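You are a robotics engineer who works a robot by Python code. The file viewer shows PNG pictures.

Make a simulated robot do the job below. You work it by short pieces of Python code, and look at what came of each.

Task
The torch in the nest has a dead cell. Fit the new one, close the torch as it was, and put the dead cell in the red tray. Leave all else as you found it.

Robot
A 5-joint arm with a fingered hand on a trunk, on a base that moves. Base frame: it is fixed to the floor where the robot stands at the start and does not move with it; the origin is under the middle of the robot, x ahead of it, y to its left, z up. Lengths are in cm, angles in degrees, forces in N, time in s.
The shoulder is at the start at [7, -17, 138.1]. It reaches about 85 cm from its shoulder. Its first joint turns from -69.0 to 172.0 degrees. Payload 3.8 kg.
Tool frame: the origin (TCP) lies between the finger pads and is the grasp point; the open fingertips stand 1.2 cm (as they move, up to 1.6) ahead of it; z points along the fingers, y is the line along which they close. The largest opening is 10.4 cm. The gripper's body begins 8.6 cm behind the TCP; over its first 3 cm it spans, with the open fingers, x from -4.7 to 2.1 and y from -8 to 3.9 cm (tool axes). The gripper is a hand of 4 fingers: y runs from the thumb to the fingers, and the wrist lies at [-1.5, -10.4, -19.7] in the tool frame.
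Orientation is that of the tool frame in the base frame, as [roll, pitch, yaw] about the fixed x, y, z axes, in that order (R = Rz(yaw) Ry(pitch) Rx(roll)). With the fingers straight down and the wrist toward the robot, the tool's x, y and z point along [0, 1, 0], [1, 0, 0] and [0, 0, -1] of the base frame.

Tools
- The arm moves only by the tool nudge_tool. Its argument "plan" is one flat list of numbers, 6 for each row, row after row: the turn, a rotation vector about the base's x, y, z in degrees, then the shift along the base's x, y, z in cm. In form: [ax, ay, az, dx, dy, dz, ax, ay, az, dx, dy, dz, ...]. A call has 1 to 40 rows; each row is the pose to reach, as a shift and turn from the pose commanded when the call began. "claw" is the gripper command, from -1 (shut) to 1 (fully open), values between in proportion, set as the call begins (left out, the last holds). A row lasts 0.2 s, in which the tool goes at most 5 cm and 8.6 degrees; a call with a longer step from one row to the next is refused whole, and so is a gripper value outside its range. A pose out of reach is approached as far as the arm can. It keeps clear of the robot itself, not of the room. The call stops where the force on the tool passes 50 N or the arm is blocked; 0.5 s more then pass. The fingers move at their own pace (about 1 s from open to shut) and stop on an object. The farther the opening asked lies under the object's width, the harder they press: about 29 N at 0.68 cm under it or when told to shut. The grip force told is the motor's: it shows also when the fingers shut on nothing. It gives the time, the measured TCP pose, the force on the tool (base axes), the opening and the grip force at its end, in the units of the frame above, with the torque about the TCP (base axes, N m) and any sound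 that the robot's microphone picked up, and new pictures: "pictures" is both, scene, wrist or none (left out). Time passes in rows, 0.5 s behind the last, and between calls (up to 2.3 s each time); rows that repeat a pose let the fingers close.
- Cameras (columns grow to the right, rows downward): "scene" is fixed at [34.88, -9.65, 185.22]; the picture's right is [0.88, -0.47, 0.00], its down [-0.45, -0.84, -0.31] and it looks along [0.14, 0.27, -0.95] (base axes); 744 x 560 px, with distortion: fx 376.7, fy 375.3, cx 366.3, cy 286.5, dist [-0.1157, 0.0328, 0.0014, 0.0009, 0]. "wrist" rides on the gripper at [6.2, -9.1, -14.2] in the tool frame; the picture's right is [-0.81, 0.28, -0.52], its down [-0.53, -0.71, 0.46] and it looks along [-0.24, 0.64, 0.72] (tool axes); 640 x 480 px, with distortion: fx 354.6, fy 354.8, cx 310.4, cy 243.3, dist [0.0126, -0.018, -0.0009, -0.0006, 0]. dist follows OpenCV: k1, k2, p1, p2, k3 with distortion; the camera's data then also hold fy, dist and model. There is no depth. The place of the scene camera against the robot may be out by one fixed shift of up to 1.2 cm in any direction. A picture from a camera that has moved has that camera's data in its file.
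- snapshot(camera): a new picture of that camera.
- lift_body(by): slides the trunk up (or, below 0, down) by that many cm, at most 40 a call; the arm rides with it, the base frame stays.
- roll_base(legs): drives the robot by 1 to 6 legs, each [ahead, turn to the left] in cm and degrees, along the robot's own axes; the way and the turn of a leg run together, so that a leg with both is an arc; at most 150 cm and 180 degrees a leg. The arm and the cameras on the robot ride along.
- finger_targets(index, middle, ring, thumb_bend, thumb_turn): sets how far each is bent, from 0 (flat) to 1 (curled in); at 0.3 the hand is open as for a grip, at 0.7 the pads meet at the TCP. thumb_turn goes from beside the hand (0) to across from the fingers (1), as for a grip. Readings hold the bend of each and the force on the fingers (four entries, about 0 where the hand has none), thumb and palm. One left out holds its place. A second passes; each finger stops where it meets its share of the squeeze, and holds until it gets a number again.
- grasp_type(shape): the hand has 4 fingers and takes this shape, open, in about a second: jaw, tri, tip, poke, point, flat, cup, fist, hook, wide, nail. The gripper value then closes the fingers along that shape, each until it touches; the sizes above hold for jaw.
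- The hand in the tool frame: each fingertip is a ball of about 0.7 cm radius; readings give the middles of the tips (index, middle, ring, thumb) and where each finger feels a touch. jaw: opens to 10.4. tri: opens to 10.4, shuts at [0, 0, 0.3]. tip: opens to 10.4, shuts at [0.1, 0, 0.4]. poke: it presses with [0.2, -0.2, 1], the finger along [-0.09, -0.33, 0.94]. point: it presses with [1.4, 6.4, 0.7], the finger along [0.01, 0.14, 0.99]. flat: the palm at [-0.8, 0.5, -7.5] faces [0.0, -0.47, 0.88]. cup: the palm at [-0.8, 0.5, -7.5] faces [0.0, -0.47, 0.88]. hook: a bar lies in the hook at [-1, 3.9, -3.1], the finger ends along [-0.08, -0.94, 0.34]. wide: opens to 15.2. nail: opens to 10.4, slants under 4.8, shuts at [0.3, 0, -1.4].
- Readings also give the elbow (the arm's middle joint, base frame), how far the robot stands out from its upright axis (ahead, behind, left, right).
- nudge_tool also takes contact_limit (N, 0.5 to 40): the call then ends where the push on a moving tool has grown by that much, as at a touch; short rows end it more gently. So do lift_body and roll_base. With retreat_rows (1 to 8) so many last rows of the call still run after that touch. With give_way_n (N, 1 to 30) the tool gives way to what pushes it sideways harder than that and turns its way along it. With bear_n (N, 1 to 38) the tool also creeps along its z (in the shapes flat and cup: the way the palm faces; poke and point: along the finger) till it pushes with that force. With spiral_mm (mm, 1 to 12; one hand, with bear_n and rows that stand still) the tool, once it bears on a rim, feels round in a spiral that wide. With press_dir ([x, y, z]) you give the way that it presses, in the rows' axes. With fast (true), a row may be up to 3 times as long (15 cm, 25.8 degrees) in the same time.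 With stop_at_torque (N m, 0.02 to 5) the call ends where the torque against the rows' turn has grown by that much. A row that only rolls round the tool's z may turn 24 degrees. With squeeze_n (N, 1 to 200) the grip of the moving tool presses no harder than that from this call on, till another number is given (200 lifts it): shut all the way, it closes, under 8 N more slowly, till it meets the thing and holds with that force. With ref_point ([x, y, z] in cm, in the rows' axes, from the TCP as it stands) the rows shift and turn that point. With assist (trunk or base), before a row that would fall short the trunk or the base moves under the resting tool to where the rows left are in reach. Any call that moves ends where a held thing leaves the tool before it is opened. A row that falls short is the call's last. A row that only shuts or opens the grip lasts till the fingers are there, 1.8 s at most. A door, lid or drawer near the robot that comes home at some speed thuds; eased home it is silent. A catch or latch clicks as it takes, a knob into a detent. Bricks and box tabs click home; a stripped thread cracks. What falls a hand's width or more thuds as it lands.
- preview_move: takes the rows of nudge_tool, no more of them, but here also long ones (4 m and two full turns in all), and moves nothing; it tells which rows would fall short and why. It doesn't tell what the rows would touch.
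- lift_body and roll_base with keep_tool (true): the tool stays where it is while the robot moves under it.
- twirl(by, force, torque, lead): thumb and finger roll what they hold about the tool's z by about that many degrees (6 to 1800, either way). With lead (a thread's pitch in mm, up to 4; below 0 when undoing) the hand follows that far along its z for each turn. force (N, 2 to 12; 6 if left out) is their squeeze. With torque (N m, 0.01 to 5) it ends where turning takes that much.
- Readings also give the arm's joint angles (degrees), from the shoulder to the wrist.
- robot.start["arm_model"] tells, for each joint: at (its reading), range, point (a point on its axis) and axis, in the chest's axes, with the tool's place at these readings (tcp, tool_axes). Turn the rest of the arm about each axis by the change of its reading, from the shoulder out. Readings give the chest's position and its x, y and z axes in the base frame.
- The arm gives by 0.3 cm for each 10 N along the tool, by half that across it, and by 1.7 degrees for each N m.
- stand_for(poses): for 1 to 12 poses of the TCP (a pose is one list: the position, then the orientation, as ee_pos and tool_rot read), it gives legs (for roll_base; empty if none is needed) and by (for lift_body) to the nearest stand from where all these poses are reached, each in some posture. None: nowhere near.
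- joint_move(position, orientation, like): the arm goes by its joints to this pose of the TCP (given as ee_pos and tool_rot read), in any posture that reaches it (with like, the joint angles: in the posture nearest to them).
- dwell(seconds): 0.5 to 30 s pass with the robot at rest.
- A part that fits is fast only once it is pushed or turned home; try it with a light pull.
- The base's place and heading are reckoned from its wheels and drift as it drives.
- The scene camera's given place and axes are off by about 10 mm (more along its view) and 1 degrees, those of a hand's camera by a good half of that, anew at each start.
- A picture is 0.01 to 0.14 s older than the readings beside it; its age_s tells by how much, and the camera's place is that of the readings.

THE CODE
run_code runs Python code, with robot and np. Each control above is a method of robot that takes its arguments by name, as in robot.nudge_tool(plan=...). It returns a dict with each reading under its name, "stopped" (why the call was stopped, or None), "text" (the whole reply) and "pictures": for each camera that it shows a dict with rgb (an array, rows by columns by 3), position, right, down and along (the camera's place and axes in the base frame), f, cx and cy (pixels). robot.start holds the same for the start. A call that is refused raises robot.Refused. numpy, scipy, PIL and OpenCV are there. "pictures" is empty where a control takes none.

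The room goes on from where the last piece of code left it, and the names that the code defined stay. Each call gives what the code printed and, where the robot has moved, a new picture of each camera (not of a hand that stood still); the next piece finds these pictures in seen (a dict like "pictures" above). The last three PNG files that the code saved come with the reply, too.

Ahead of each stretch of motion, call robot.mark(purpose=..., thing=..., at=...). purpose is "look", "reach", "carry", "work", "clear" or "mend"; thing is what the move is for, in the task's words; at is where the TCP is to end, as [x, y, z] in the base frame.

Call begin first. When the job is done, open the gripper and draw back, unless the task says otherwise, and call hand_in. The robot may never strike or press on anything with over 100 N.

Request:
begin()

```text
The code runs in /workdir/runs/start0.
t: 0.0
ee_pos: [39.51, -30.06, 102.87]
tool_rot: [179.9, 0.0, 90.0]
wrist_force: [-0.7, -0.7, 0.1]
torque: [-0.02, -0.01, 0.0]
grip_width: 10.34
grip_force: 0.0
shape: jaw
bend: [0.3, 0.3, 0.3, 0.3, 0.97]
finger forces: [0.0, 0.0, 0.1, 0.1, 0.0, 0.1]
fingertips: [[0.57, 5.77, 0.31], [-1.03, 5.94, 0.41], [-2.82, 5.92, -0.01], [0.02, -5.87, 0.26]]
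joint angles: [-53.0, 119.5, 0.0, 133.4, 0.0, -43.4, 119.5]
elbow: [22.14, -46.67, 146.15]
trunk travel left (down, up): [-83.3, 10.7]
robot x, y, heading: [0.05, 0.1, 0.2]
stands out: [47.0, 27.2, 30.9, 54.6]
chest position: [-0.04, 0.06, 138.0]
chest axes: [[1.0, 0.0, 0.0], [0.0, 1.0, 0.0002], [0.0, -0.0002, 1.0]]
at 0 s; pictures: scene, wrist
```

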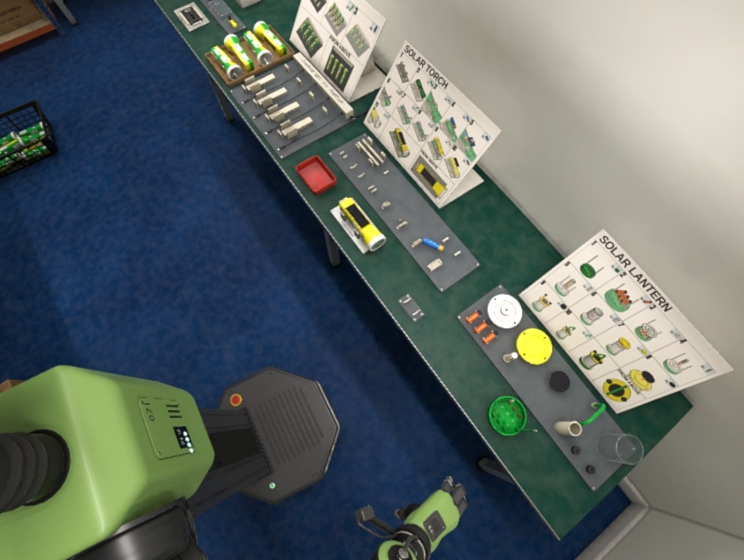

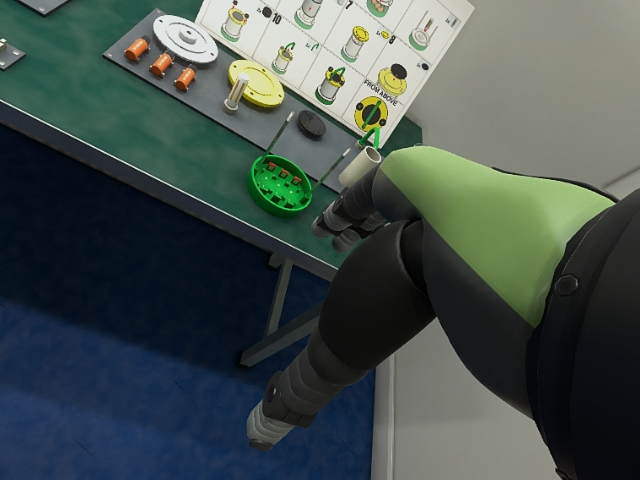

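```python
import numpy as np, cv2, json
from PIL import Image
s=robot.start
print(s.keys())
for k,v in s.items():
    if k not in('pictures','text'): print(k,v)
for c,p in s['pictures'].items():
    print(c,{k:v for k,v in p.items() if k!='rgb'})
im=s['pictures']['scene']['rgb']
def crop(im,x0,y0,x1,y1,k,name):
    c=cv2.resize(im[y0:y1,x0:x1],None,fx=k,fy=k,interpolation=cv2.INTER_CUBIC)
    Image.fromarray(c).save(name)
crop(im,280,130,490,330,5,'a.png')
crop(im,350,30,510,215,6,'b.png')
crop(im,320,185,400,265,12,'c.png')
```

```text
dict_keys(['stopped', 'text', 't', 'ee_pos', 'tool_rot', 'wrist_force', 'torque', 'grip_width', 'grip_force', 'shape', 'bend', 'finger forces', 'fingertips', 'joint angles', 'elbow', 'trunk travel left (down, up)', 'robot x, y, heading', 'stands out', 'chest position', 'chest axes', 'pictures', 'arm_model'])
stopped None
t 0.0
ee_pos [39.51, -30.06, 102.87]
tool_rot [179.9, 0.0, 90.0]
wrist_force [-0.7, -0.7, 0.1]
torque [-0.02, -0.01, 0.0]
grip_width 10.34
grip_force 0.0
shape jaw
bend [0.3, 0.3, 0.3, 0.3, 0.97]
finger forces [0.0, 0.0, 0.1, 0.1, 0.0, 0.1]
fingertips [[0.57, 5.77, 0.31], [-1.03, 5.94, 0.41], [-2.82, 5.92, -0.01], [0.02, -5.87, 0.26]]
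joint angles [-53.0, 119.5, 0.0, 133.4, 0.0, -43.4, 119.5]
elbow [22.14, -46.67, 146.15]
trunk travel left (down, up) [-83.3, 10.7]
robot x, y, heading [0.05, 0.1, 0.2]
stands out [47.0, 27.2, 30.9, 54.6]
chest position [-0.04, 0.06, 138.0]
chest axes [[1.0, 0.0, 0.0], [0.0, 1.0, 0.0002], [0.0, -0.0002, 1.0]]
arm_model {'at': [-52.99, 119.5, 0.0, 133.38, 0.0, -43.38, 119.51], 'range': [[-66.0, 170.0], [-23.0, 147.0], [0.0, 0.0], [2.0, 144.0], [0.0, 0.0], [-115.0, 115.0], [-172.0, 172.0]], 'point': [[6.99, -10.01, 0.01], [6.99, -16.92, 0.01], [11.0, -25.79, 3.03], [22.13, -46.47, 7.72], [25.72, -42.93, -0.38], [28.95, -31.41, -15.5], [32.26, -31.41, -19.89]], 'axis': [[0.0, -1.0, 0.0002], [-0.6019, 0.0002, 0.7985], [0.0, 0.0, 0.0], [0.695, 0.4926, 0.5238], [0.0, 0.0, 0.0], [0.695, 0.4926, 0.5238], [0.6019, -0.0001, -0.7986]], 'slides': [False, False, False, False, False, False, False], 'tcp': [39.39, -29.91, -35.22], 'tool_axes': [[0.0, 1.0, -0.0002], [1.0, 0.0, 0.0001], [0.0001, -0.0002, -1.0]]}
scene {'position': array([ 34.88,  -9.65, 185.22]), 'right': array([ 0.8815, -0.4723,  0.    ]), 'down': array([-0.4496, -0.8391, -0.3061]), 'along': array([ 0.1446,  0.2698, -0.952 ]), 'f': 376.7, 'cx': 366.3, 'cy': 286.5, 'fy': 375.3, 'dist': array([-0.1157,  0.0328,  0.0014,  0.0009,  0.    ]), 'model': 'radial', 'age_s': 0.052}
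wrist {'position': array([ 30.38, -23.85, 116.93]), 'right': array([ 0.2752, -0.8104,  0.5172]), 'down': array([-0.7129, -0.533 , -0.4558]), 'along': array([ 0.645 , -0.2432, -0.7244]), 'f': 354.6, 'cx': 310.4, 'cy': 243.3, 'fy': 354.8, 'dist': array([ 0.0126, -0.018 , -0.0009, -0.0006,  0.    ]), 'model': 'radial', 'age_s': 0.056}
at 0 s; pictures: a.png, b.png, c.png
```

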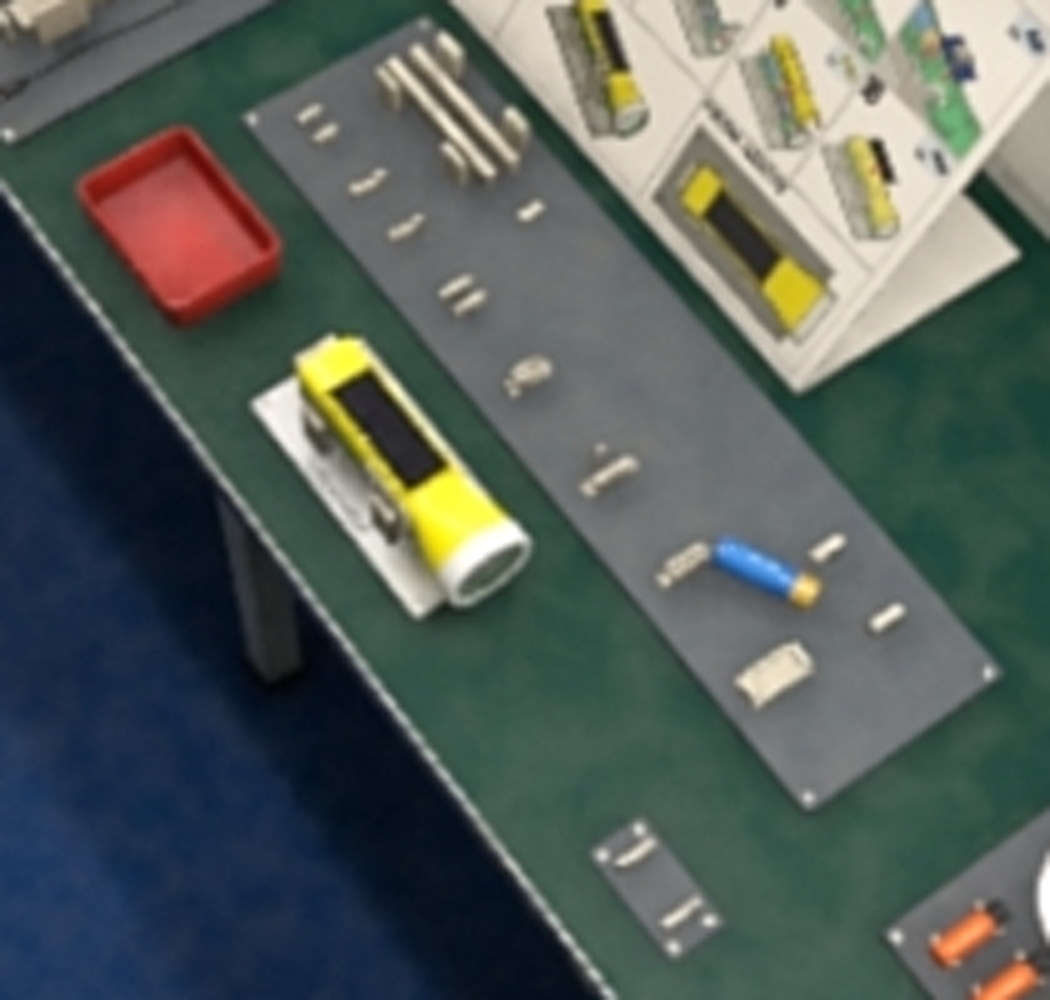

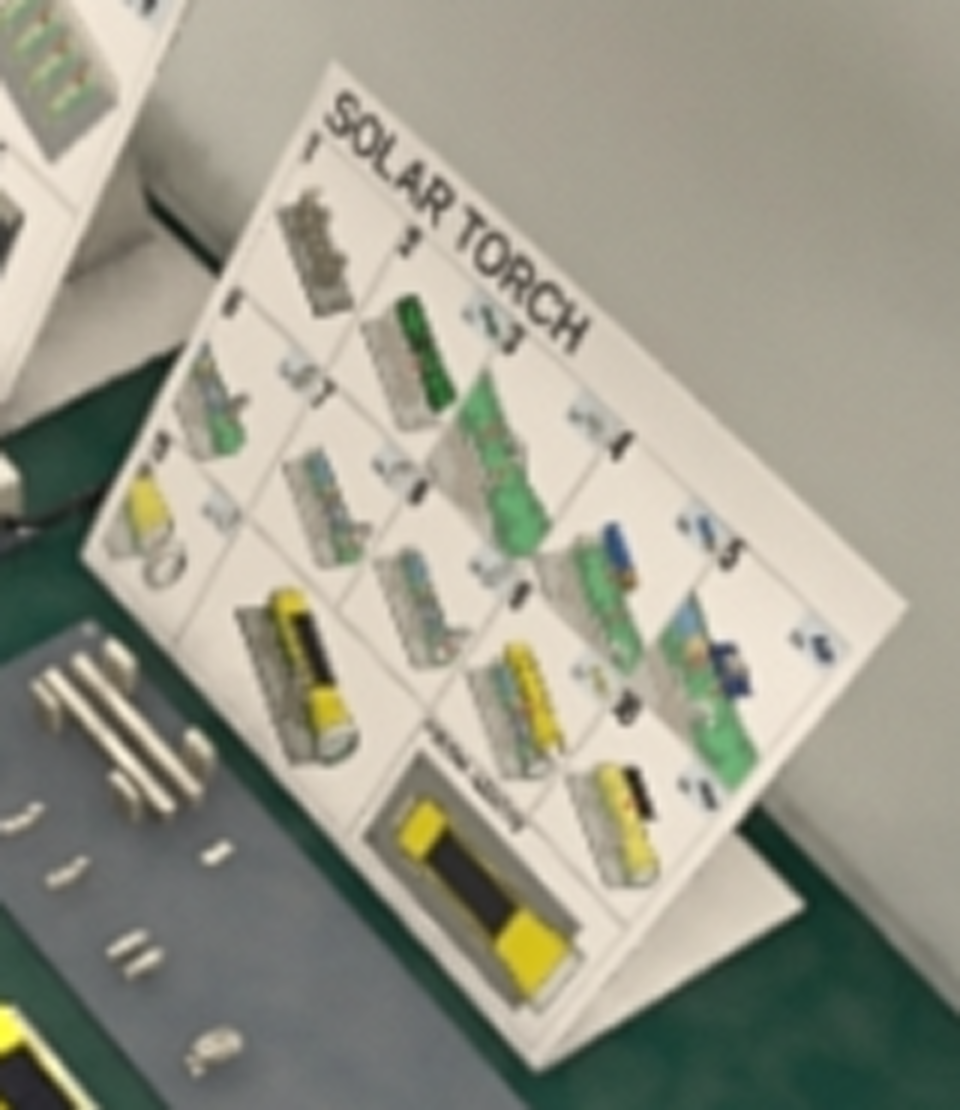

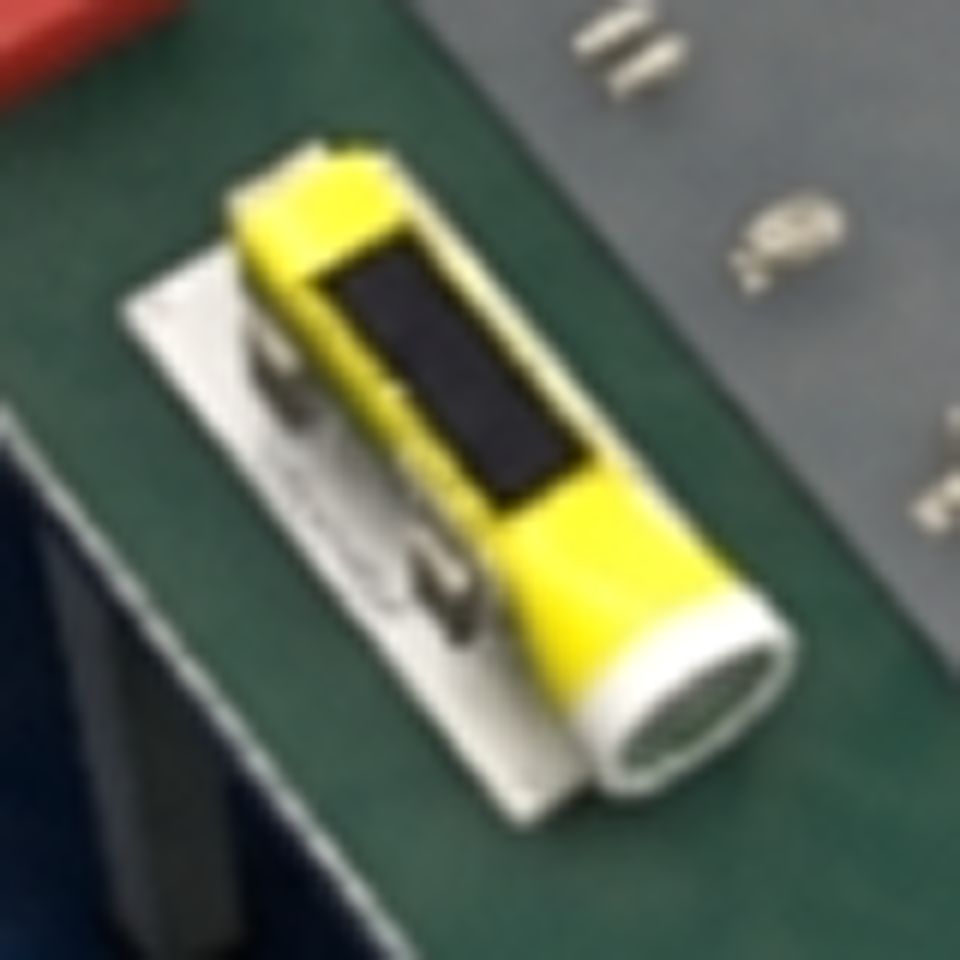

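```python
from scipy.spatial.transform import Rotation as Rot
def KD(c):
    return np.array([[c['f'],0,c['cx']],[0,c.get('fy',c['f']),c['cy']],[0,0,1.]]),np.array(c['dist'],float)
def camR(c): return np.array([c['right'],c['down'],c['along']],float).T
def ray(c,u,v):
    K,D=KD(c)
    p=cv2.undistortPointsIter(np.array([[[u,v]]],float),K,D,None,None,(3,50,1e-9))[0,0]
    d=camR(c)@np.array([p[0],p[1],1.]); return np.array(c['position'],float),d/np.linalg.norm(d)
def onz(c,u,v,z):
    o,d=ray(c,u,v); return o+d*(z-o[2])/d[2]
def proj(c,P):
    K,D=KD(c); P=np.atleast_2d(np.array(P,float)); q=(P-np.array(c['position']))@camR(c)
    return cv2.projectPoints(q,np.zeros(3),np.zeros(3),K,D)[0][:,0]
def tri(obs):
    A=np.zeros((3,3));b=np.zeros(3);rs=[]
    for c,u,v in obs:
        o,d=ray(c,u,v);M=np.eye(3)-np.outer(d,d);A+=M;b+=M@o;rs.append((o,M))
    P=np.linalg.solve(A,b);return P,[round(float(np.linalg.norm(M@(P-o))),2) for o,M in rs]
np.set_printoptions(precision=2,suppress=True)
S0=s['pictures']['scene'];W0=s['pictures']['wrist']
crop(S0['rgb'],390,270,650,500,4,'a.png')
crop(W0['rgb'],0,0,400,260,3,'b.png')
crop(W0['rgb'],190,0,480,160,4,'c.png')
```

```text
at 0 s; pictures: a.png, b.png, c.png
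```

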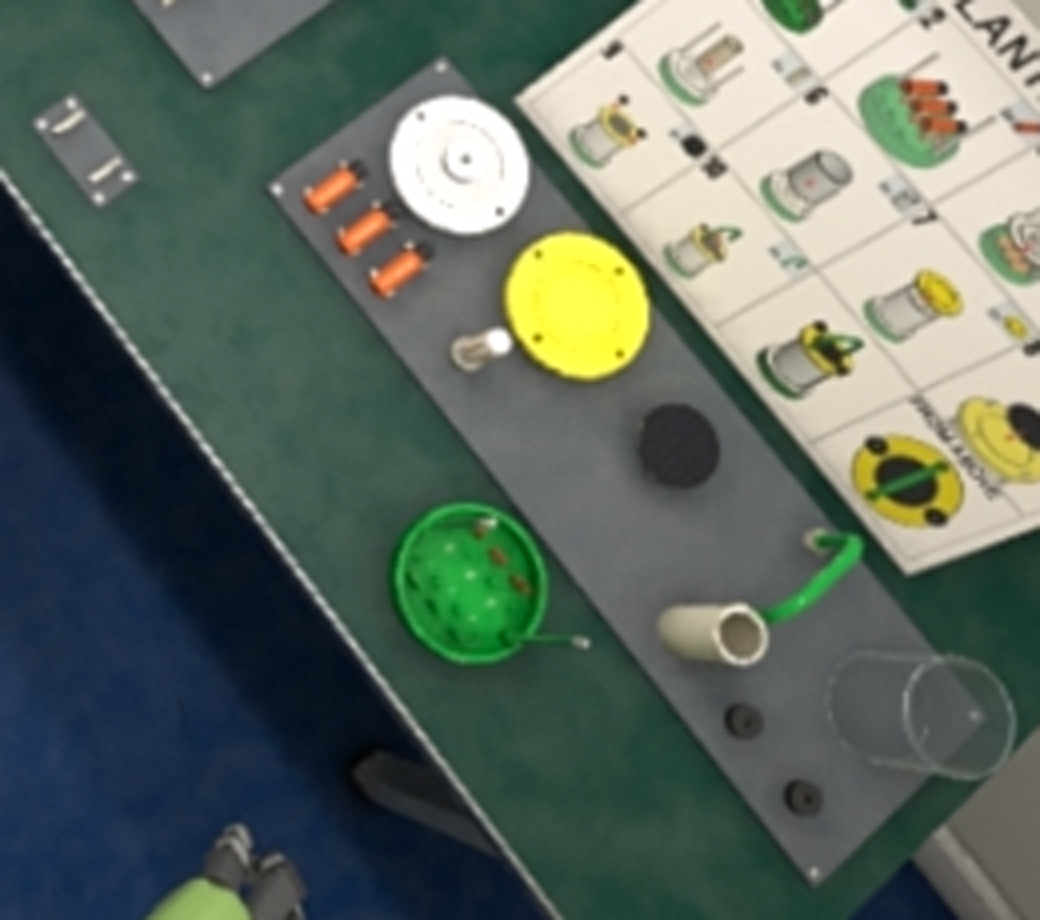

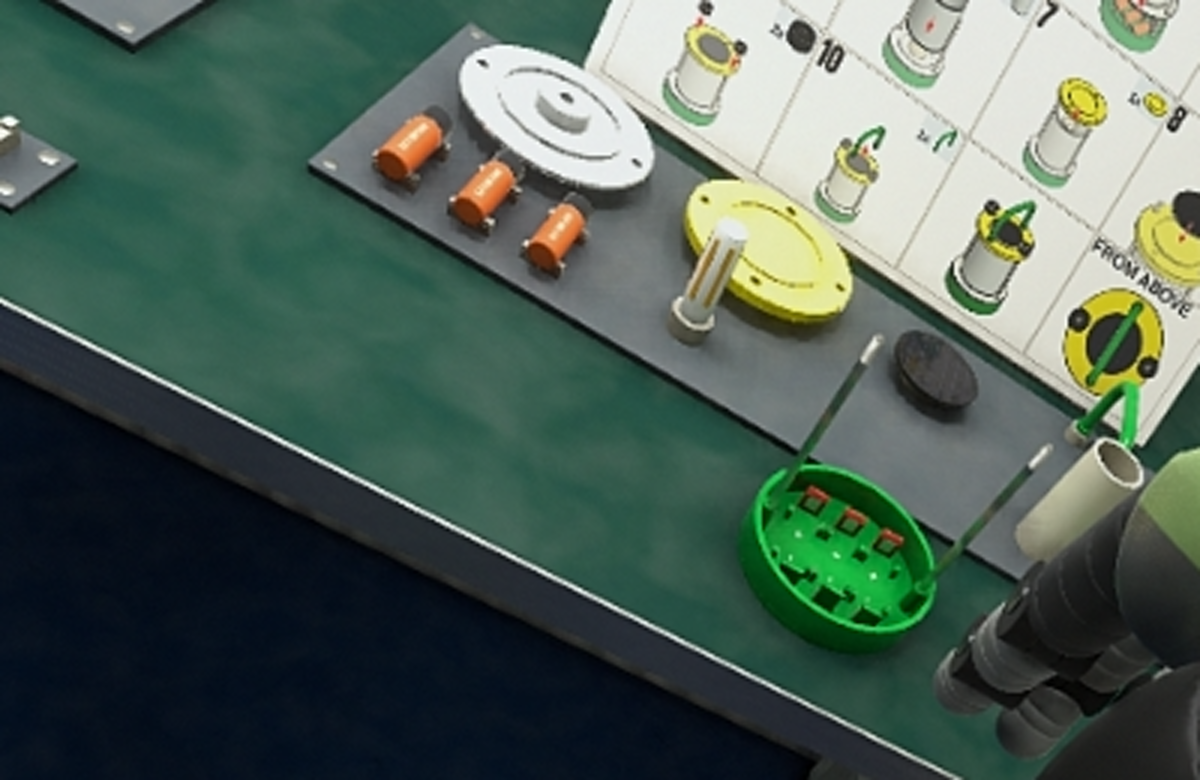

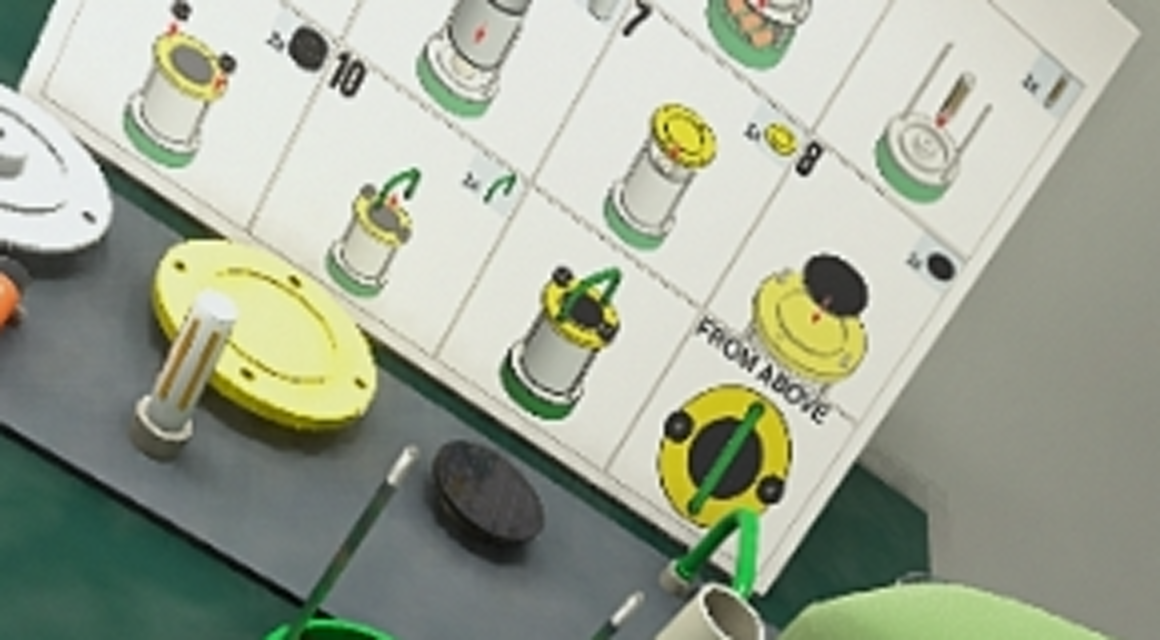

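```python
def sc(x,y): return (390+(x+.5)/4-.5,270+(y+.5)/4-.5)
def wc(x,y): return ((x+.5)/3-.5,(y+.5)/3-.5)
prs=[((277,189),(329,165)),((441,67),(477,34)),((207,78),(126,28)),((128,177),(48,159)),((99,198),(5,189)),((465,159),(566,97)),((583,642),(1043,452))]
for a,b in prs:
    print(tri([(S0,*sc(*a)),(W0,*wc(*b))]))
```

```text
(array([69.68, -0.94, 81.58]), [0.33, 0.33])
(array([85.53,  1.27, 80.91]), [0.11, 0.11])
(array([69.99,  8.48, 80.96]), [0.53, 0.53])
(array([61.13,  4.7 , 81.32]), [0.67, 0.67])
(array([58.57,  4.28, 81.53]), [0.77, 0.77])
(array([81.79, -5.38, 83.61]), [0.05, 0.05])
(array([ 66.99, -32.8 ,  93.65]), [0.96, 0.96])
at 0 s; pictures: none, as the robot has not moved
```

```python
def a5(x,y): return (280+(x+.5)/5-.5,130+(y+.5)/5-.5)
for n,p,z in [('tail',(330,352),87),('panel1',(352,382),88),('panel2',(430,480),88),('lens',(492,568),85),('nest1',(252,405),81.3),('nest2',(422,617),81.3),('tray',(180,225),82),
 ('cell-',(718,548),82),('cell+',(815,595),82),('brd1',(252,120),81.2),('brd2',(425,22),81.2),('brd3',(990,672),81.2),('brd4',(808,797),81.2),('edge1',(0,182),81),('edge2',(610,997),81),
 ('small',(655,885),81),('f1',(775,675),82),('f2',(683,563),82),('f3',(828,547),82),('f4',(887,617),82),('f5',(610,473),82),('f6',(528,373),82),('f7',(463,295),82),('f8',(407,227),82),('f9',(367,183),82),('f10',(318,123),82),('f11',(450,110),83),('f12',(531,211),82),('signb',(800,390),81)]:
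    print(n,onz(S0,*a5(*p),z))
print('base front',onz(S0,340,428,25),onz(S0,340,428,15), 'leg',onz(S0,335,265,0),onz(S0,482,463,0))
print(proj(S0,[[39.5,-30,102.9],[39.5+5.8,-29.5,102.6],[33.6,-30,102.6]]))
```

```text
tail [57.2  45.08 87.  ]
panel1 [57.18 42.1  88.  ]
panel2 [58.18 34.25 88.  ]
lens [59.37 28.85 85.  ]
nest1 [52.47 47.18 81.3 ]
nest2 [55.04 29.43 81.3 ]
tray [54.12 60.97 82.  ]
cell- [72.78 24.76 82.  ]
cell+ [76.34 19.37 82.  ]
brd1 [62.08 66.78 81.2 ]
brd2 [76.1  68.55 81.2 ]
brd3 [83.35 10.39 81.2 ]
brd4 [69.51  8.88 81.2 ]
edge1 [45.27 70.57 81.  ]
edge2 [53.51  4.11 81.  ]
small [59.02  8.56 81.  ]
f1 [71.5 16.1 82. ]
f2 [70.39 24.9  82.  ]
f3 [78.72 21.69 82.  ]
f4 [79.41 16.12 82.  ]
f5 [69.54 32.2  82.  ]
f6 [68.53 40.68 82.  ]
f7 [67.67 47.59 82.  ]
f8 [66.94 53.81 82.  ]
f9 [66.25 58.07 82.  ]
f10 [65.6  63.88 82.  ]
f11 [73.41 59.98 83.  ]
f12 [74.59 51.12 82.  ]
signb [83.44 32.09 81.  ]
base front [ 21.36 -12.33  25.  ] [ 20.52 -12.5   15.  ] leg [54.11 61.16  0.  ] [ 69.52 -58.1    0.  ]
[[434.18 485.01]
 [456.99 467.84]
 [408.65 499.67]]
at 0 s; pictures: none, as the robot has not moved
```

```python
from scipy.optimize import least_squares
AM=s['arm_model']
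Q0=np.array(AM['at']);PT=np.array(AM['point']);AX=np.array(AM['axis']);RG=np.array(AM['range'])
T0=np.array(AM['tcp']);R0=np.array(AM['tool_axes']).T
ACT=[0,1,3,5,6]
def fk(q,full=False):
    R=np.eye(3);t=np.zeros(3);pts=[]
    for i in range(7):
        pts.append(R@PT[i]+t)
        if i in ACT:
            a=AX[i]/np.linalg.norm(AX[i]);Ri=Rot.from_rotvec(a*np.radians(q[i]-Q0[i])).as_matrix()
            t=R@(PT[i]-Ri@PT[i])+t;R=R@Ri
    if full: return R@T0+t,R@R0,np.array(pts)
    return R@T0+t,R@R0
def Rz(a): return Rot.from_euler('z',a,degrees=True).as_matrix()
def Rrpy(r): return Rot.from_euler('xyz',r,degrees=True).as_matrix()
def rpy(R): return Rot.from_matrix(R).as_euler('xyz',degrees=True)
def ik6(P,R,base,q0=None,h0=138):
    # base=(x,y,heading); solves 5 joints + chest height
    Rb=Rz(base[2]);Pl=Rb.T@(np.array(P)-np.array([base[0],base[1],0]));Rl=Rb.T@R
    def f(x):
        q=np.zeros(7);q[ACT]=x[:5];p,r=fk(q)
        return np.r_[p+[0,0,x[5]]-Pl,Rot.from_matrix(r@Rl.T).as_rotvec()*30]
    x0=np.r_[(Q0 if q0 is None else np.array(q0))[ACT],h0]
    lo=np.r_[RG[ACT,0],55];hi=np.r_[RG[ACT,1],148.7]
    r=least_squares(f,np.clip(x0,lo+1e-3,hi-1e-3),bounds=(lo,hi))
    q=np.zeros(7);q[ACT]=r.x[:5]
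    return q,r.x[5],np.linalg.norm(r.fun)
print(fk(Q0,True))
print(fk(np.zeros(7),True))
for yaw in (60,90,120,150,180):
  print('yaw',yaw)
  for x in (35,45,55,65):
    row=[]
    for y in (-50,-35,-20,-5,10):
        q,h,e=ik6([x,y,86],Rrpy([180,0,yaw]),(0,0,0))
        row.append(f"{q[ACT].round().astype(int)} h{h:.0f} e{e:.1f}")
    print(x,' | '.join(row))
```

```text
(array([ 39.39, -29.91, -35.22]), array([[ 0.,  1.,  0.],
       [ 1.,  0., -0.],
       [-0.,  0., -1.]]), array([[  6.99, -10.01,   0.01],
       [  6.99, -16.92,   0.01],
       [ 11.  , -25.79,   3.03],
       [ 22.13, -46.47,   7.72],
       [ 25.72, -42.93,  -0.38],
       [ 28.95, -31.41, -15.5 ],
       [ 32.26, -31.41, -19.89]]))
(array([  3.45, -15.44, -84.33]), array([[-0. ,  0.8, -0.6],
       [ 1. , -0. , -0. ],
       [-0. , -0.6, -0.8]]), array([[  6.99, -10.01,   0.01],
       [  6.99, -16.92,   0.01],
       [  6.99, -16.92, -10.18],
       [  9.95, -16.93, -33.95],
       [  6.99, -16.93, -43.01],
       [  6.98, -16.94, -62.3 ],
       [  6.98, -16.94, -67.79]]))
yaw 60
35 [-58  94 106 -33 119] h131 e0.0 | [-66 119 134 -63 145] h126 e0.5 | [-66 147 144 -67 172] h121 e6.8 | [-57 147 144 -50 172] h119 e18.5 | [-41 147 144 -29 172] h112 e31.0
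45 [-66 119  97 -26 145] h128 e0.5 | [-66 134 119 -48 159] h125 e3.1 | [-61 147 135 -57 172] h120 e8.7 | [-45 147 144 -46 172] h113 e18.9 | [-31 147 144 -28 172] h106 e31.0
55 [-66 131  83 -12 156] h123 e2.5 | [-66 144 102 -30 169] h123 e4.9 | [-54 147 122 -37 172] h117 e11.8 | [-38 147 136 -36 172] h108 e21.6 | [-26 147 144 -31 172] h103 e33.1
65 [-66 140  62   9 165] h114 e4.1 | [-64 147  86 -11 172] h118 e7.4 | [-47 147 109 -20 172] h111 e15.5 | [-34 147 123 -22 172] h104 e25.5 | [-25 147 133 -22 172] h100 e36.8
yaw 90
35 [-53  87  95  -5  87] h132 e0.0 | [-53  94 126 -36  94] h127 e0.0 | [-56 147 144 -53 147] h119 e3.7 | [-35 147 144 -26 152] h110 e15.0 | [  8 147 144  10 168] h89 e26.6
45 [-53 107  91  -1 107] h124 e0.0 | [-53 122 118 -28 122] h122 e0.0 | [-45 147 137 -41 148] h114 e3.2 | [-26 147 144 -26 153] h104 e14.4 | [ -9 147 144  -8 161] h96 e27.0
55 [-53 125  79  11 125] h115 e0.0 | [-53 140 103 -13 140] h117 e0.0 | [-38 147 122 -19 149] h108 e6.7 | [-23 147 134 -17 154] h101 e17.6 | [-12 147 142 -15 160] h96 e29.9
65 [-53 141  48  42 141] h97 e0.0 | [-48 147  84   9 148] h106 e2.5 | [-34 147 107  -3 150] h102 e11.6 | [-23 147 122  -8 154] h98 e22.3 | [-15 147 132 -11 159] h95 e34.2
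yaw 120
35 [-56  94  84  23  69] h130 e0.0 | [-55  97 115  -7  72] h128 e0.0 | [-45 123 144 -32 100] h116 e1.1 | [  4 147 144  11 142] h92 e10.2 | [ 15 147 144  19 150] h87 e23.6
45 [-51 109  80  29  85] h121 e0.0 | [-48 117 109   1  93] h120 e0.0 | [-29 146 132  -9 126] h106 e0.0 | [-10 147 143  -5 135] h97 e11.9 | [  1 147 144   4 143] h92 e25.3
55 [-43 126  64  48 104] h103 e0.0 | [-39 135  95  20 113] h106 e0.0 | [-23 147 114  11 129] h98 e4.9 | [-13 147 130   2 135] h95 e16.5 | [ -5 147 140  -2 140] h93 e29.1
65 [-43 140  48  57 116] h91 e5.7 | [-35 147  75  39 125] h92 e4.5 | [-25 147 103  17 129] h95 e11.7 | [-16 147 120   6 134] h94 e22.2 | [ -9 147 131   0 139] h93 e34.1
yaw 150
35 [-60 104  75  48  53] h126 e0.0 | [-58 108 105  18  57] h127 e0.0 | [-44 125 136  -6  78] h117 e0.0 | [  0 142 144  18 115] h95 e8.9 | [  7 136 144  22 119] h92 e23.2
45 [-52 117  67  59  68] h114 e0.0 | [-47 122  98  30  74] h117 e0.0 | [-17 143 120  28 104] h97 e1.3 | [ -9 140 139  11 108] h97 e12.9 | [ -3 134 144  10 111] h95 e25.6
55 [-41 131  52  76  84] h95 e3.5 | [-29 139  81  56  95] h94 e2.3 | [-20 146 108  33 105] h95 e8.1 | [-12 143 128  17 108] h96 e18.5 | [ -6 134 142   6 108] h96 e30.3
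65 [-44 139  51  68  88] h93 e10.5 | [-35 147  72  55  99] h92 e9.7 | [-24 147  99  33 104] h94 e15.2 | [-16 147 117  20 109] h94 e24.7 | [ -8 139 133   9 109] h94 e36.0
yaw 180
35 [-66 115  65  68  34] h122 e1.6 | [-63 121  97  37  40] h126 e0.0 | [-41 135 127  21  62] h113 e0.0 | [-13 137 144  21  80] h101 e10.2 | [ -7 130 144  26  84] h98 e23.8
45 [-56 126  51  87  48] h107 e0.0 | [-48 131  88  56  56] h112 e0.0 | [-23 141 114  45  75] h100 e4.4 | [-15 137 134  26  79] h100 e15.1 | [-10 129 144  18  81] h99 e27.0
55 [-50 136  44  92  56] h97 e6.0 | [-37 142  75  72  68] h96 e5.3 | [-26 145 103  49  75] h98 e11.2 | [-17 140 124  30  78] h99 e21.1 | [-10 130 139  17  79] h98 e32.2
65 [-53 142  42  84  59] h97 e13.1 | [-42 147  67  69  68] h96 e12.6 | [-30 147  94  49  73] h98 e18.3 | [-21 147 113  34  78] h97 e27.4 | [-11 133 132  20  78] h97 e38.1
at 0 s; pictures: none, as the robot has not moved
```

```python
for yaw in (-30,0,30):
  print('yaw',yaw)
  for x in (-10,5,20,35):
    row=[]
    for y in (-75,-65,-55,-45,-35):
        q,h,e=ik6([x,y,86],Rrpy([180,0,yaw]),(0,0,0))
        row.append(f"{q[ACT].round().astype(int)} h{h:.0f} e{e:.1f}")
    print(x,' | '.join(row))
BY=7.0
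nb=Rz(BY)[:,0];ub=Rz(BY)[:,1];O=np.array([58.2,37,0])
def B(n,u,z): return O+n*nb+u*ub+np.array([0,0,z])
poses={'ring':(B(0,-9,85),97),'ringout':(B(0,-14,90),97),'shell':(B(0,0,86),97),'shellup':(B(0,0,95),97),'cell':(B(14.3,-16.9,82.5),124),'tray':(B(-1,22,85),97),'rest':(B(17,20,85),97)}
res=[]
for hd in (7,22,37,52,67):
  for dn in (-38,-44,-50):
    for du in (5,15,25,35,45):
        b=B(dn,du,0);es=[];hs=[]
        for k,(P,yw) in poses.items():
            q,h,e=ik6(P,Rrpy([180,0,yw]),(b[0],b[1],hd));es.append(e);hs.append(h)
        res.append((sum(es[:6]),hd,dn,du,np.round(es,1),np.round(hs)))
res.sort(key=lambda r:r[0])
for r in res[:25]: print(r)
```

```text
yaw -30
-10 [-21  42   6  -6 126] h148 e6.3 | [-48  41  52 -28 144] h149 e3.4 | [-58  39  75 -44 148] h149 e0.7 | [-66  37  97 -60 151] h146 e2.0 | [-66  29 109 -71 146] h144 e5.6
5 [  3  44   2 -22 110] h149 e5.4 | [-30  41  55 -48 133] h149 e5.2 | [-41  38  80 -63 139] h149 e2.8 | [-47  34  99 -77 140] h147 e0.0 | [ -61   39  143 -109  150] h130 e0.0
20 [ 25  47   2 -40  94] h143 e2.9 | [ 21  39   2 -38 101] h149 e2.3 | [-15  35  70 -75 123] h149 e2.0 | [-23  31  94 -91 127] h146 e0.0 | [ -28   29  123 -115  129] h136 e1.8
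35 [ 40  51  19 -67  83] h129 e0.0 | [ 23  40  32 -68 100] h142 e0.0 | [  8  35  63 -86 110] h143 e0.0 | [   1   33   97 -115  114] h133 e0.1 | [  -3   25  103 -115  118] h136 e4.7
yaw 0
-10 [-59  55  39   4 135] h139 e0.0 | [-45  43  38  -3 119] h149 e2.0 | [-59  43  69 -25 126] h149 e5.3 | [-66  40  90 -41 127] h147 e8.1 | [-66  32 100 -50 121] h147 e11.1
5 [-66  69  62 -15 149] h137 e2.6 | [-66  64  81 -34 145] h141 e0.9 | [-66  59  98 -52 142] h141 e1.0 | [-66  54 117 -71 138] h139 e3.0 | [-66  51 144 -98 135] h130 e4.8
20 [ 15  45   2 -14  80] h147 e3.8 | [-17  42  54 -40 102] h149 e2.3 | [-28  40  78 -56 108] h148 e0.0 | [-40  45 114 -83 117] h139 e0.0 | [ -37   42  144 -115  114] h127 e0.8
35 [ 40  48   2 -33  61] h137 e1.7 | [ 17  38  26 -40  79] h147 e0.0 | [ -4  37  71 -68  92] h144 e0.0 | [-10  37 106 -98  96] h134 e0.0 | [  -9   33  124 -115   95] h128 e3.2
yaw 30
-10 [-42  53   4  45  99] h135 e0.0 | [-30  41   2  39  85] h147 e1.3 | [-30  35   2  43  81] h149 e5.8 | [-59  37  67  -3  92] h149 e10.9 | [-63  30  83 -16  87] h149 e13.2
5 [-49  61  41  12 109] h139 e0.0 | [-39  47  44   3  93] h149 e1.4 | [-49  47  71 -17  98] h149 e4.9 | [-53  42  89 -33  96] h149 e7.4 | [-66  54 132 -73 110] h135 e9.6
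20 [-66  85  62  -3 138] h132 e0.0 | [-61  76  82 -24 128] h137 e0.0 | [-49  59  93 -40 107] h142 e0.5 | [-64  76 124 -66 129] h133 e1.5 | [-55  62 144 -88 113] h128 e1.9
35 [-66  99  61  -2 150] h126 e4.0 | [-66  98  83 -23 150] h131 e3.9 | [-66  99 102 -42 151] h131 e4.3 | [-66 102 121 -60 154] h129 e5.4 | [-66 108 138 -75 159] h125 e7.6
(np.float64(0.28152887375150965), 22, -38, 45, array([0. , 0. , 0. , 0.2, 0.1, 0. , 0. ]), array([137., 140., 140., 149.,  99., 124., 123.]))
(np.float64(0.579576385457231), 37, -50, 35, array([0. , 0. , 0. , 0. , 0. , 0.6, 2.1]), array([139., 142., 139., 148., 105., 125., 124.]))
(np.float64(1.5482829444113673), 22, -44, 35, array([0. , 0. , 0. , 0. , 0. , 1.5, 3. ]), array([134., 139., 132., 141., 111., 120., 119.]))
(np.float64(2.80425283144099), 37, -44, 35, array([0. , 0. , 0. , 2.8, 0. , 0. , 1.5]), array([145., 148., 148., 149., 119., 123., 126.]))
(np.float64(2.9699616065967076), 22, -44, 45, array([0., 0., 0., 0., 3., 0., 0.]), array([132., 135., 135., 144.,  98., 123., 122.]))
(np.float64(3.013946774958471), 22, -50, 35, array([0. , 0. , 0. , 0. , 0.7, 2.3, 4.3]), array([129., 134., 128., 137.,  94., 121., 115.]))
(np.float64(3.27606682046811), 7, -38, 45, array([0. , 0. , 0. , 0. , 2.1, 1.2, 3.5]), array([128., 131., 129., 138.,  92., 117., 111.]))
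(np.float64(4.0143075911982695), 22, -38, 35, array([0. , 0. , 0. , 0. , 0. , 4. , 1.9]), array([139., 144., 138., 147., 120., 121., 122.]))
(np.float64(4.463581019282239), 37, -50, 25, array([0. , 0. , 0. , 0. , 0. , 4.5, 4.4]), array([138., 144., 133., 142., 120., 122., 122.]))
(np.float64(6.090248155016014), 37, -50, 45, array([0. , 0. , 0. , 0. , 6.1, 0. , 0.1]), array([135., 135., 140., 149., 103., 131., 126.]))
(np.float64(6.16096651710399), 22, -50, 45, array([0. , 0. , 0. , 0. , 6.2, 0. , 0. ]), array([127., 130., 130., 139.,  96., 123., 121.]))
(np.float64(6.222798911032845), 7, -44, 45, array([0. , 0. , 0. , 0. , 5.6, 0.6, 6.2]), array([123., 126., 125., 134.,  91., 116., 105.]))
(np.float64(6.892746473064362), 37, -44, 25, array([0. , 0.9, 0.4, 0.9, 0. , 4.7, 4.2]), array([147., 149., 149., 149., 127., 121., 124.]))
(np.float64(7.388376930000473), 37, -44, 45, array([0. , 0. , 0. , 3. , 3.5, 0.9, 0. ]), array([140., 140., 146., 149., 105., 145., 128.]))
(np.float64(8.09412151380203), 7, -38, 35, array([ 0. ,  0. ,  0. ,  0. ,  0. ,  8.1, 10.2]), array([128., 134., 125., 134., 106., 113., 104.]))
(np.float64(8.928398990879835), 7, -44, 35, array([ 0. ,  0. ,  0. ,  0. ,  1.2,  7.7, 12.9]), array([124., 129., 122., 131.,  89., 109., 101.]))
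(np.float64(8.9554877934948), 22, -44, 25, array([0. , 0. , 0. , 0. , 0. , 9. , 9.6]), array([131., 138., 125., 134., 117., 115., 111.]))
(np.float64(9.123151197927411), 22, -50, 25, array([ 0. ,  0. ,  0. ,  0. ,  0. ,  9.1, 11.1]), array([127., 134., 125., 134., 109., 113., 107.]))
(np.float64(9.351029765220034), 52, -50, 35, array([0. , 0. , 1.6, 5.2, 1.7, 0.8, 1.1]), array([147., 148., 149., 149., 110., 134., 130.]))
(np.float64(9.894517596937353), 37, -50, 15, array([0. , 0. , 0. , 0. , 0. , 9.9, 8.6]), array([131., 140., 127., 136., 123., 118., 118.]))
(np.float64(10.623077150738688), 22, -38, 25, array([ 0. ,  0. ,  0. ,  0. ,  0. , 10.6,  8.5]), array([136., 143., 128., 137., 123., 118., 113.]))
(np.float64(11.04555363893362), 37, -38, 45, array([0. , 0. , 1.1, 5.8, 1.3, 2.9, 0. ]), array([144., 144., 149., 149., 106., 149., 130.]))
(np.float64(11.509237913593324), 37, -44, 15, array([ 0.5,  0.6,  0. ,  0. ,  0. , 10.4,  8.4]), array([148., 149., 125., 134., 128., 118., 120.]))
(np.float64(11.768465657119709), 7, -50, 45, array([0. , 0. , 0. , 0. , 9.2, 2.5, 9.5]), array([118., 120., 121., 130.,  90., 113., 101.]))
(np.float64(11.89071985881189), 52, -50, 25, array([1.4, 2.7, 1.7, 3.5, 0. , 2.6, 3.8]), array([149., 149., 149., 149., 126., 125., 127.]))
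at 0 s; pictures: none, as the robot has not moved
```

```python
def marg(q,h):
    return min(np.min(q[ACT]-RG[ACT,0]),np.min(RG[ACT,1]-q[ACT]))
poses={'ring':(B(0,-9,85),97),'ringrest':(B(10.5,-22,85),97),'shell':(B(0,0,86),97),'shellup':(B(0,0,94),97),'cell':(B(14.3,-16.9,82.5),124),'tray':(B(-1,22,85),97),'rest':(B(17,20,85),97)}
res=[]
for hd in (17,22,27,32,37):
  for dn in (-38,-42,-46,-50):
    for du in (28,33,38,43):
        b=B(dn,du,0);es=[];hs=[];ms=[]
        for k,(P,yw) in poses.items():
            q,h,e=ik6(P,Rrpy([180,0,yw]),(b[0],b[1],hd));es.append(e);hs.append(h);ms.append(marg(q,h))
        res.append((round(sum(es),1),hd,dn,du,np.round(es,1),np.round(hs),np.round(ms)))
res.sort(key=lambda r:r[0])
for r in res[:22]: print(r)
print('crate',onz(S0,55,150,0),onz(S0,40,100,25), onz(S0,10,385,0))
```

```text
(np.float64(0.6), 27, -42, 43, array([0. , 0. , 0. , 0. , 0.6, 0. , 0. ]), array([138., 116., 140., 148., 100., 124., 125.]), array([16., 11., 17., 17., 13.,  5.,  1.]))
(np.float64(0.7), 22, -42, 43, array([0. , 0. , 0. , 0. , 0.7, 0. , 0. ]), array([135., 114., 136., 144.,  98., 121., 123.]), array([14., 11., 15., 15., 15.,  3.,  2.]))
(np.float64(0.9), 22, -38, 43, array([0. , 0. , 0. , 0. , 0. , 0.9, 0. ]), array([138., 120., 140., 148., 109., 123., 123.]), array([16., 12., 16., 16., 14.,  0.,  3.]))
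(np.float64(1.0), 22, -42, 38, array([0. , 0. , 0. , 0. , 0. , 0.2, 0.9]), array([136., 121., 135., 143., 111., 121., 123.]), array([15., 11., 14., 14., 14.,  0.,  0.]))
(np.float64(1.1), 27, -46, 38, array([0. , 0. , 0. , 0. , 0. , 0. , 1.1]), array([135., 118., 136., 144., 105., 123., 123.]), array([15., 10., 14., 14., 14.,  0.,  0.]))
(np.float64(1.1), 32, -46, 38, array([0. , 0. , 0. , 0. , 0. , 0. , 1.1]), array([139., 120., 140., 148., 108., 123., 125.]), array([17., 11., 18., 18., 13.,  3.,  0.]))
(np.float64(1.4), 27, -42, 38, array([0. , 0. , 0. , 0. , 0. , 0.6, 0.8]), array([139., 123., 140., 148., 114., 122., 124.]), array([17., 12., 17., 17., 13.,  0.,  0.]))
(np.float64(1.5), 17, -42, 43, array([0. , 0. , 0. , 0. , 1.2, 0. , 0.3]), array([132., 111., 133., 141.,  95., 120., 120.]), array([13., 11., 13., 13., 16.,  2.,  0.]))
(np.float64(1.7), 17, -38, 43, array([0. , 0. , 0. , 0. , 0. , 1.7, 0. ]), array([135., 117., 136., 144., 105., 121., 122.]), array([14., 12., 14., 14., 15.,  0.,  3.]))
(np.float64(1.8), 22, -46, 38, array([0. , 0. , 0. , 0. , 0. , 0.2, 1.6]), array([132., 116., 132., 140.,  99., 122., 121.]), array([13., 10., 13., 13., 15.,  0.,  0.]))
(np.float64(1.9), 27, -38, 38, array([0. , 0. , 0. , 1.5, 0. , 0. , 0.4]), array([142., 127., 144., 149., 120., 129., 125.]), array([19., 13., 21., 16., 13.,  7.,  0.]))
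(np.float64(2.0), 27, -38, 43, array([0. , 0. , 0. , 1.8, 0. , 0.3, 0. ]), array([141., 121., 144., 149., 111., 130., 125.]), array([18., 12., 20., 15., 13., 11.,  3.]))
(np.float64(2.6), 37, -46, 38, array([0. , 0. , 0. , 1.7, 0. , 0. , 1. ]), array([142., 121., 145., 149., 108., 125., 126.]), array([20., 12., 22., 16., 13.,  7.,  0.]))
(np.float64(2.7), 32, -42, 43, array([0. , 0. , 0. , 1.8, 0.8, 0.1, 0. ]), array([140., 116., 144., 149., 102., 134., 126.]), array([19., 11., 21., 15.,  8., 21.,  2.]))
(np.float64(2.8), 27, -46, 43, array([0. , 0.2, 0. , 0. , 2.5, 0. , 0.1]), array([134., 104., 137., 145.,  99., 124., 124.]), array([15.,  9., 15., 15., 14.,  7.,  0.]))
(np.float64(2.9), 32, -42, 38, array([0. , 0. , 0. , 1.6, 0. , 0.6, 0.7]), array([142., 125., 145., 149., 116., 122., 126.]), array([20., 12., 22., 16., 13.,  0.,  0.]))
(np.float64(3.0), 22, -46, 43, array([0. , 0.2, 0. , 0. , 2.8, 0. , 0. ]), array([132., 102., 133., 141.,  97., 122., 122.]), array([13.,  9., 13., 13., 15.,  6.,  0.]))
(np.float64(3.1), 32, -46, 43, array([0. , 0.5, 0. , 0. , 2.6, 0. , 0.1]), array([137., 106., 140., 148., 101., 127., 126.]), array([16.,  7., 17., 17., 11., 11.,  0.]))
(np.float64(3.1), 32, -50, 38, array([0. , 0. , 0. , 0. , 1.5, 0. , 1.5]), array([135., 113., 136., 144.,  99., 125., 123.]), array([15.,  9., 14., 14., 13.,  0.,  0.]))
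(np.float64(3.1), 37, -50, 38, array([0. , 0. , 0. , 0. , 1.6, 0. , 1.4]), array([138., 114., 140., 148., 102., 126., 125.]), array([17.,  9., 17., 17., 10.,  3.,  0.]))
(np.float64(3.5), 27, -50, 38, array([0. , 0. , 0. , 0. , 1.7, 0.4, 1.4]), array([132., 112., 132., 140.,  97., 124., 122.]), array([13.,  9., 12., 12., 14.,  0.,  0.]))
(np.float64(3.6), 22, -38, 38, array([0. , 0. , 0. , 0. , 0. , 3.2, 0.4]), array([139., 125., 139., 147., 117., 122., 124.]), array([16., 12., 17., 17., 13.,  0.,  0.]))
crate [-70.58 220.46   0.  ] [-57.78 232.87  25.  ] [-126.     83.18    0.  ]
at 0 s; pictures: none, as the robot has not moved
```

```python
def arc(p,d,th):
    x,y,h=p;a=np.radians(h);t=np.radians(th)
    if abs(t)<1e-6: return (x+d*np.cos(a),y+d*np.sin(a),h)
    r=d/t
    return (x+r*(np.sin(a+t)-np.sin(a)),y-r*(np.cos(a+t)-np.cos(a)),h+th)
goal=B(-43,36,0);print(goal)
p1=arc((0,0,0),6,66);print(p1)
def solve2(p1,goal,hd):
    def f(x):
        p=arc(arc(p1,x[0],x[1]),x[2],hd-p1[2]-x[1]);return [p[0]-goal[0],p[1]-goal[1],0.05*(x[2]-15)]
    r=least_squares(f,[50,30,15]);return [[r.x[0],r.x[1]],[r.x[2],hd-p1[2]-r.x[1]]]
print(solve2(p1,goal,25))
robot.mark(purpose="reach",thing="torch",at=[59.6,57.0,102.9])
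r=robot.roll_base(legs=[[6,66]])
print(r['text'])
print({k:v for k,v in r['pictures']['scene'].items() if k!='rgb'})
```

```text
[11.13 67.49  0.  ]
(np.float64(4.758390828751668), np.float64(3.0901351355927287), 66)
[[np.float64(53.14067664786441), np.float64(45.15131877837884)], [np.float64(15.0), np.float64(-86.15131877837884)]]
t: 3.3
ee_pos: [48.44, 26.32, 102.82]
tool_rot: [180.0, -0.1, 155.1]
wrist_force: [-0.6, -0.2, -0.9]
torque: [0.04, -0.02, 0.01]
grip_width: 10.34
grip_force: 0.1
shape: jaw
bend: [0.3, 0.3, 0.3, 0.3, 0.97]
finger forces: [0.1, 0.1, 0.1, 0.0, 0.1, 0.0]
fingertips: [[0.57, 5.77, 0.31], [-1.03, 5.94, 0.41], [-2.82, 5.92, -0.01], [0.02, -5.87, 0.26]]
joint angles: [-53.0, 119.6, 0.0, 133.3, 0.0, -43.3, 119.6]
elbow: [56.11, 3.88, 145.82]
trunk travel left (down, up): [-83.3, 10.7]
robot x, y, heading: [4.65, 3.34, 65.5]
stands out: [47.0, 27.2, 30.9, 54.6]
chest position: [4.81, 2.96, 138.11]
chest axes: [[0.4188, 0.9081, -0.0001], [-0.9081, 0.4188, 0.0005], [0.0004, -0.0001, 1.0]]
{'position': array([ 34.87,  -9.65, 185.22]), 'right': array([ 0.88, -0.47,  0.  ]), 'down': array([-0.45, -0.84, -0.31]), 'along': array([ 0.14,  0.27, -0.95]), 'f': 376.7, 'cx': 366.3, 'cy': 286.5, 'fy': 375.3, 'dist': array([-0.12,  0.03,  0.  ,  0.  ,  0.  ]), 'model': 'radial', 'age_s': 0.043}
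at 3 s; pictures: scene, wrist
```

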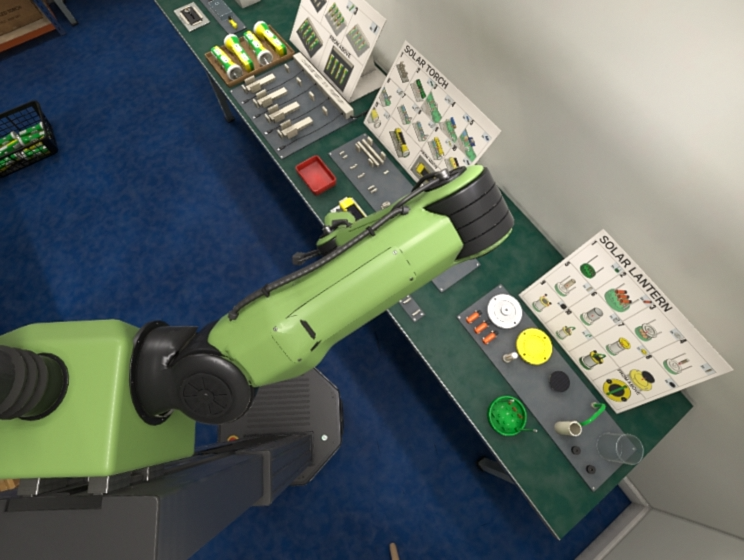

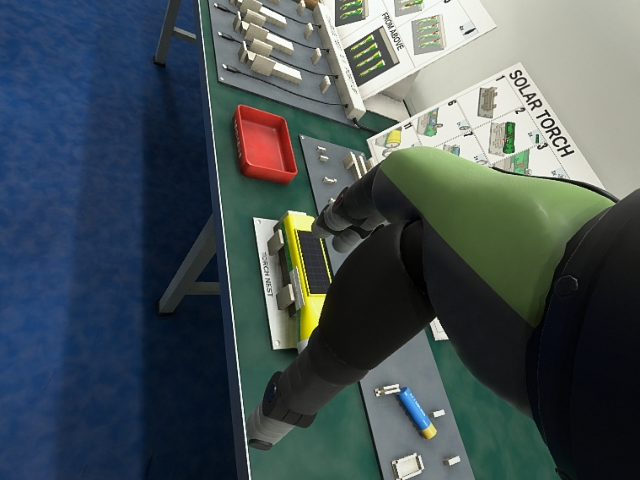

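```python
W1=seen['wrist'];S1=seen['scene']
crop(W1['rgb'],235,195,365,365,6,'a.png')
crop(W1['rgb'],355,50,600,200,5,'b.png')
crop(W1['rgb'],355,370,480,480,8,'c.png')
print({k:v for k,v in W1.items() if k!='rgb'})
```

```text
{'position': array([ 39.11,  20.61, 116.99]), 'right': array([ 0.85, -0.09,  0.52]), 'down': array([ 0.18, -0.87, -0.46]), 'along': array([ 0.49,  0.48, -0.72]), 'f': 354.6, 'cx': 310.4, 'cy': 243.3, 'fy': 354.8, 'dist': array([ 0.01, -0.02, -0.  , -0.  ,  0.  ]), 'model': 'radial', 'age_s': 0.048}
at 3 s; pictures: a.png, b.png, c.png
```

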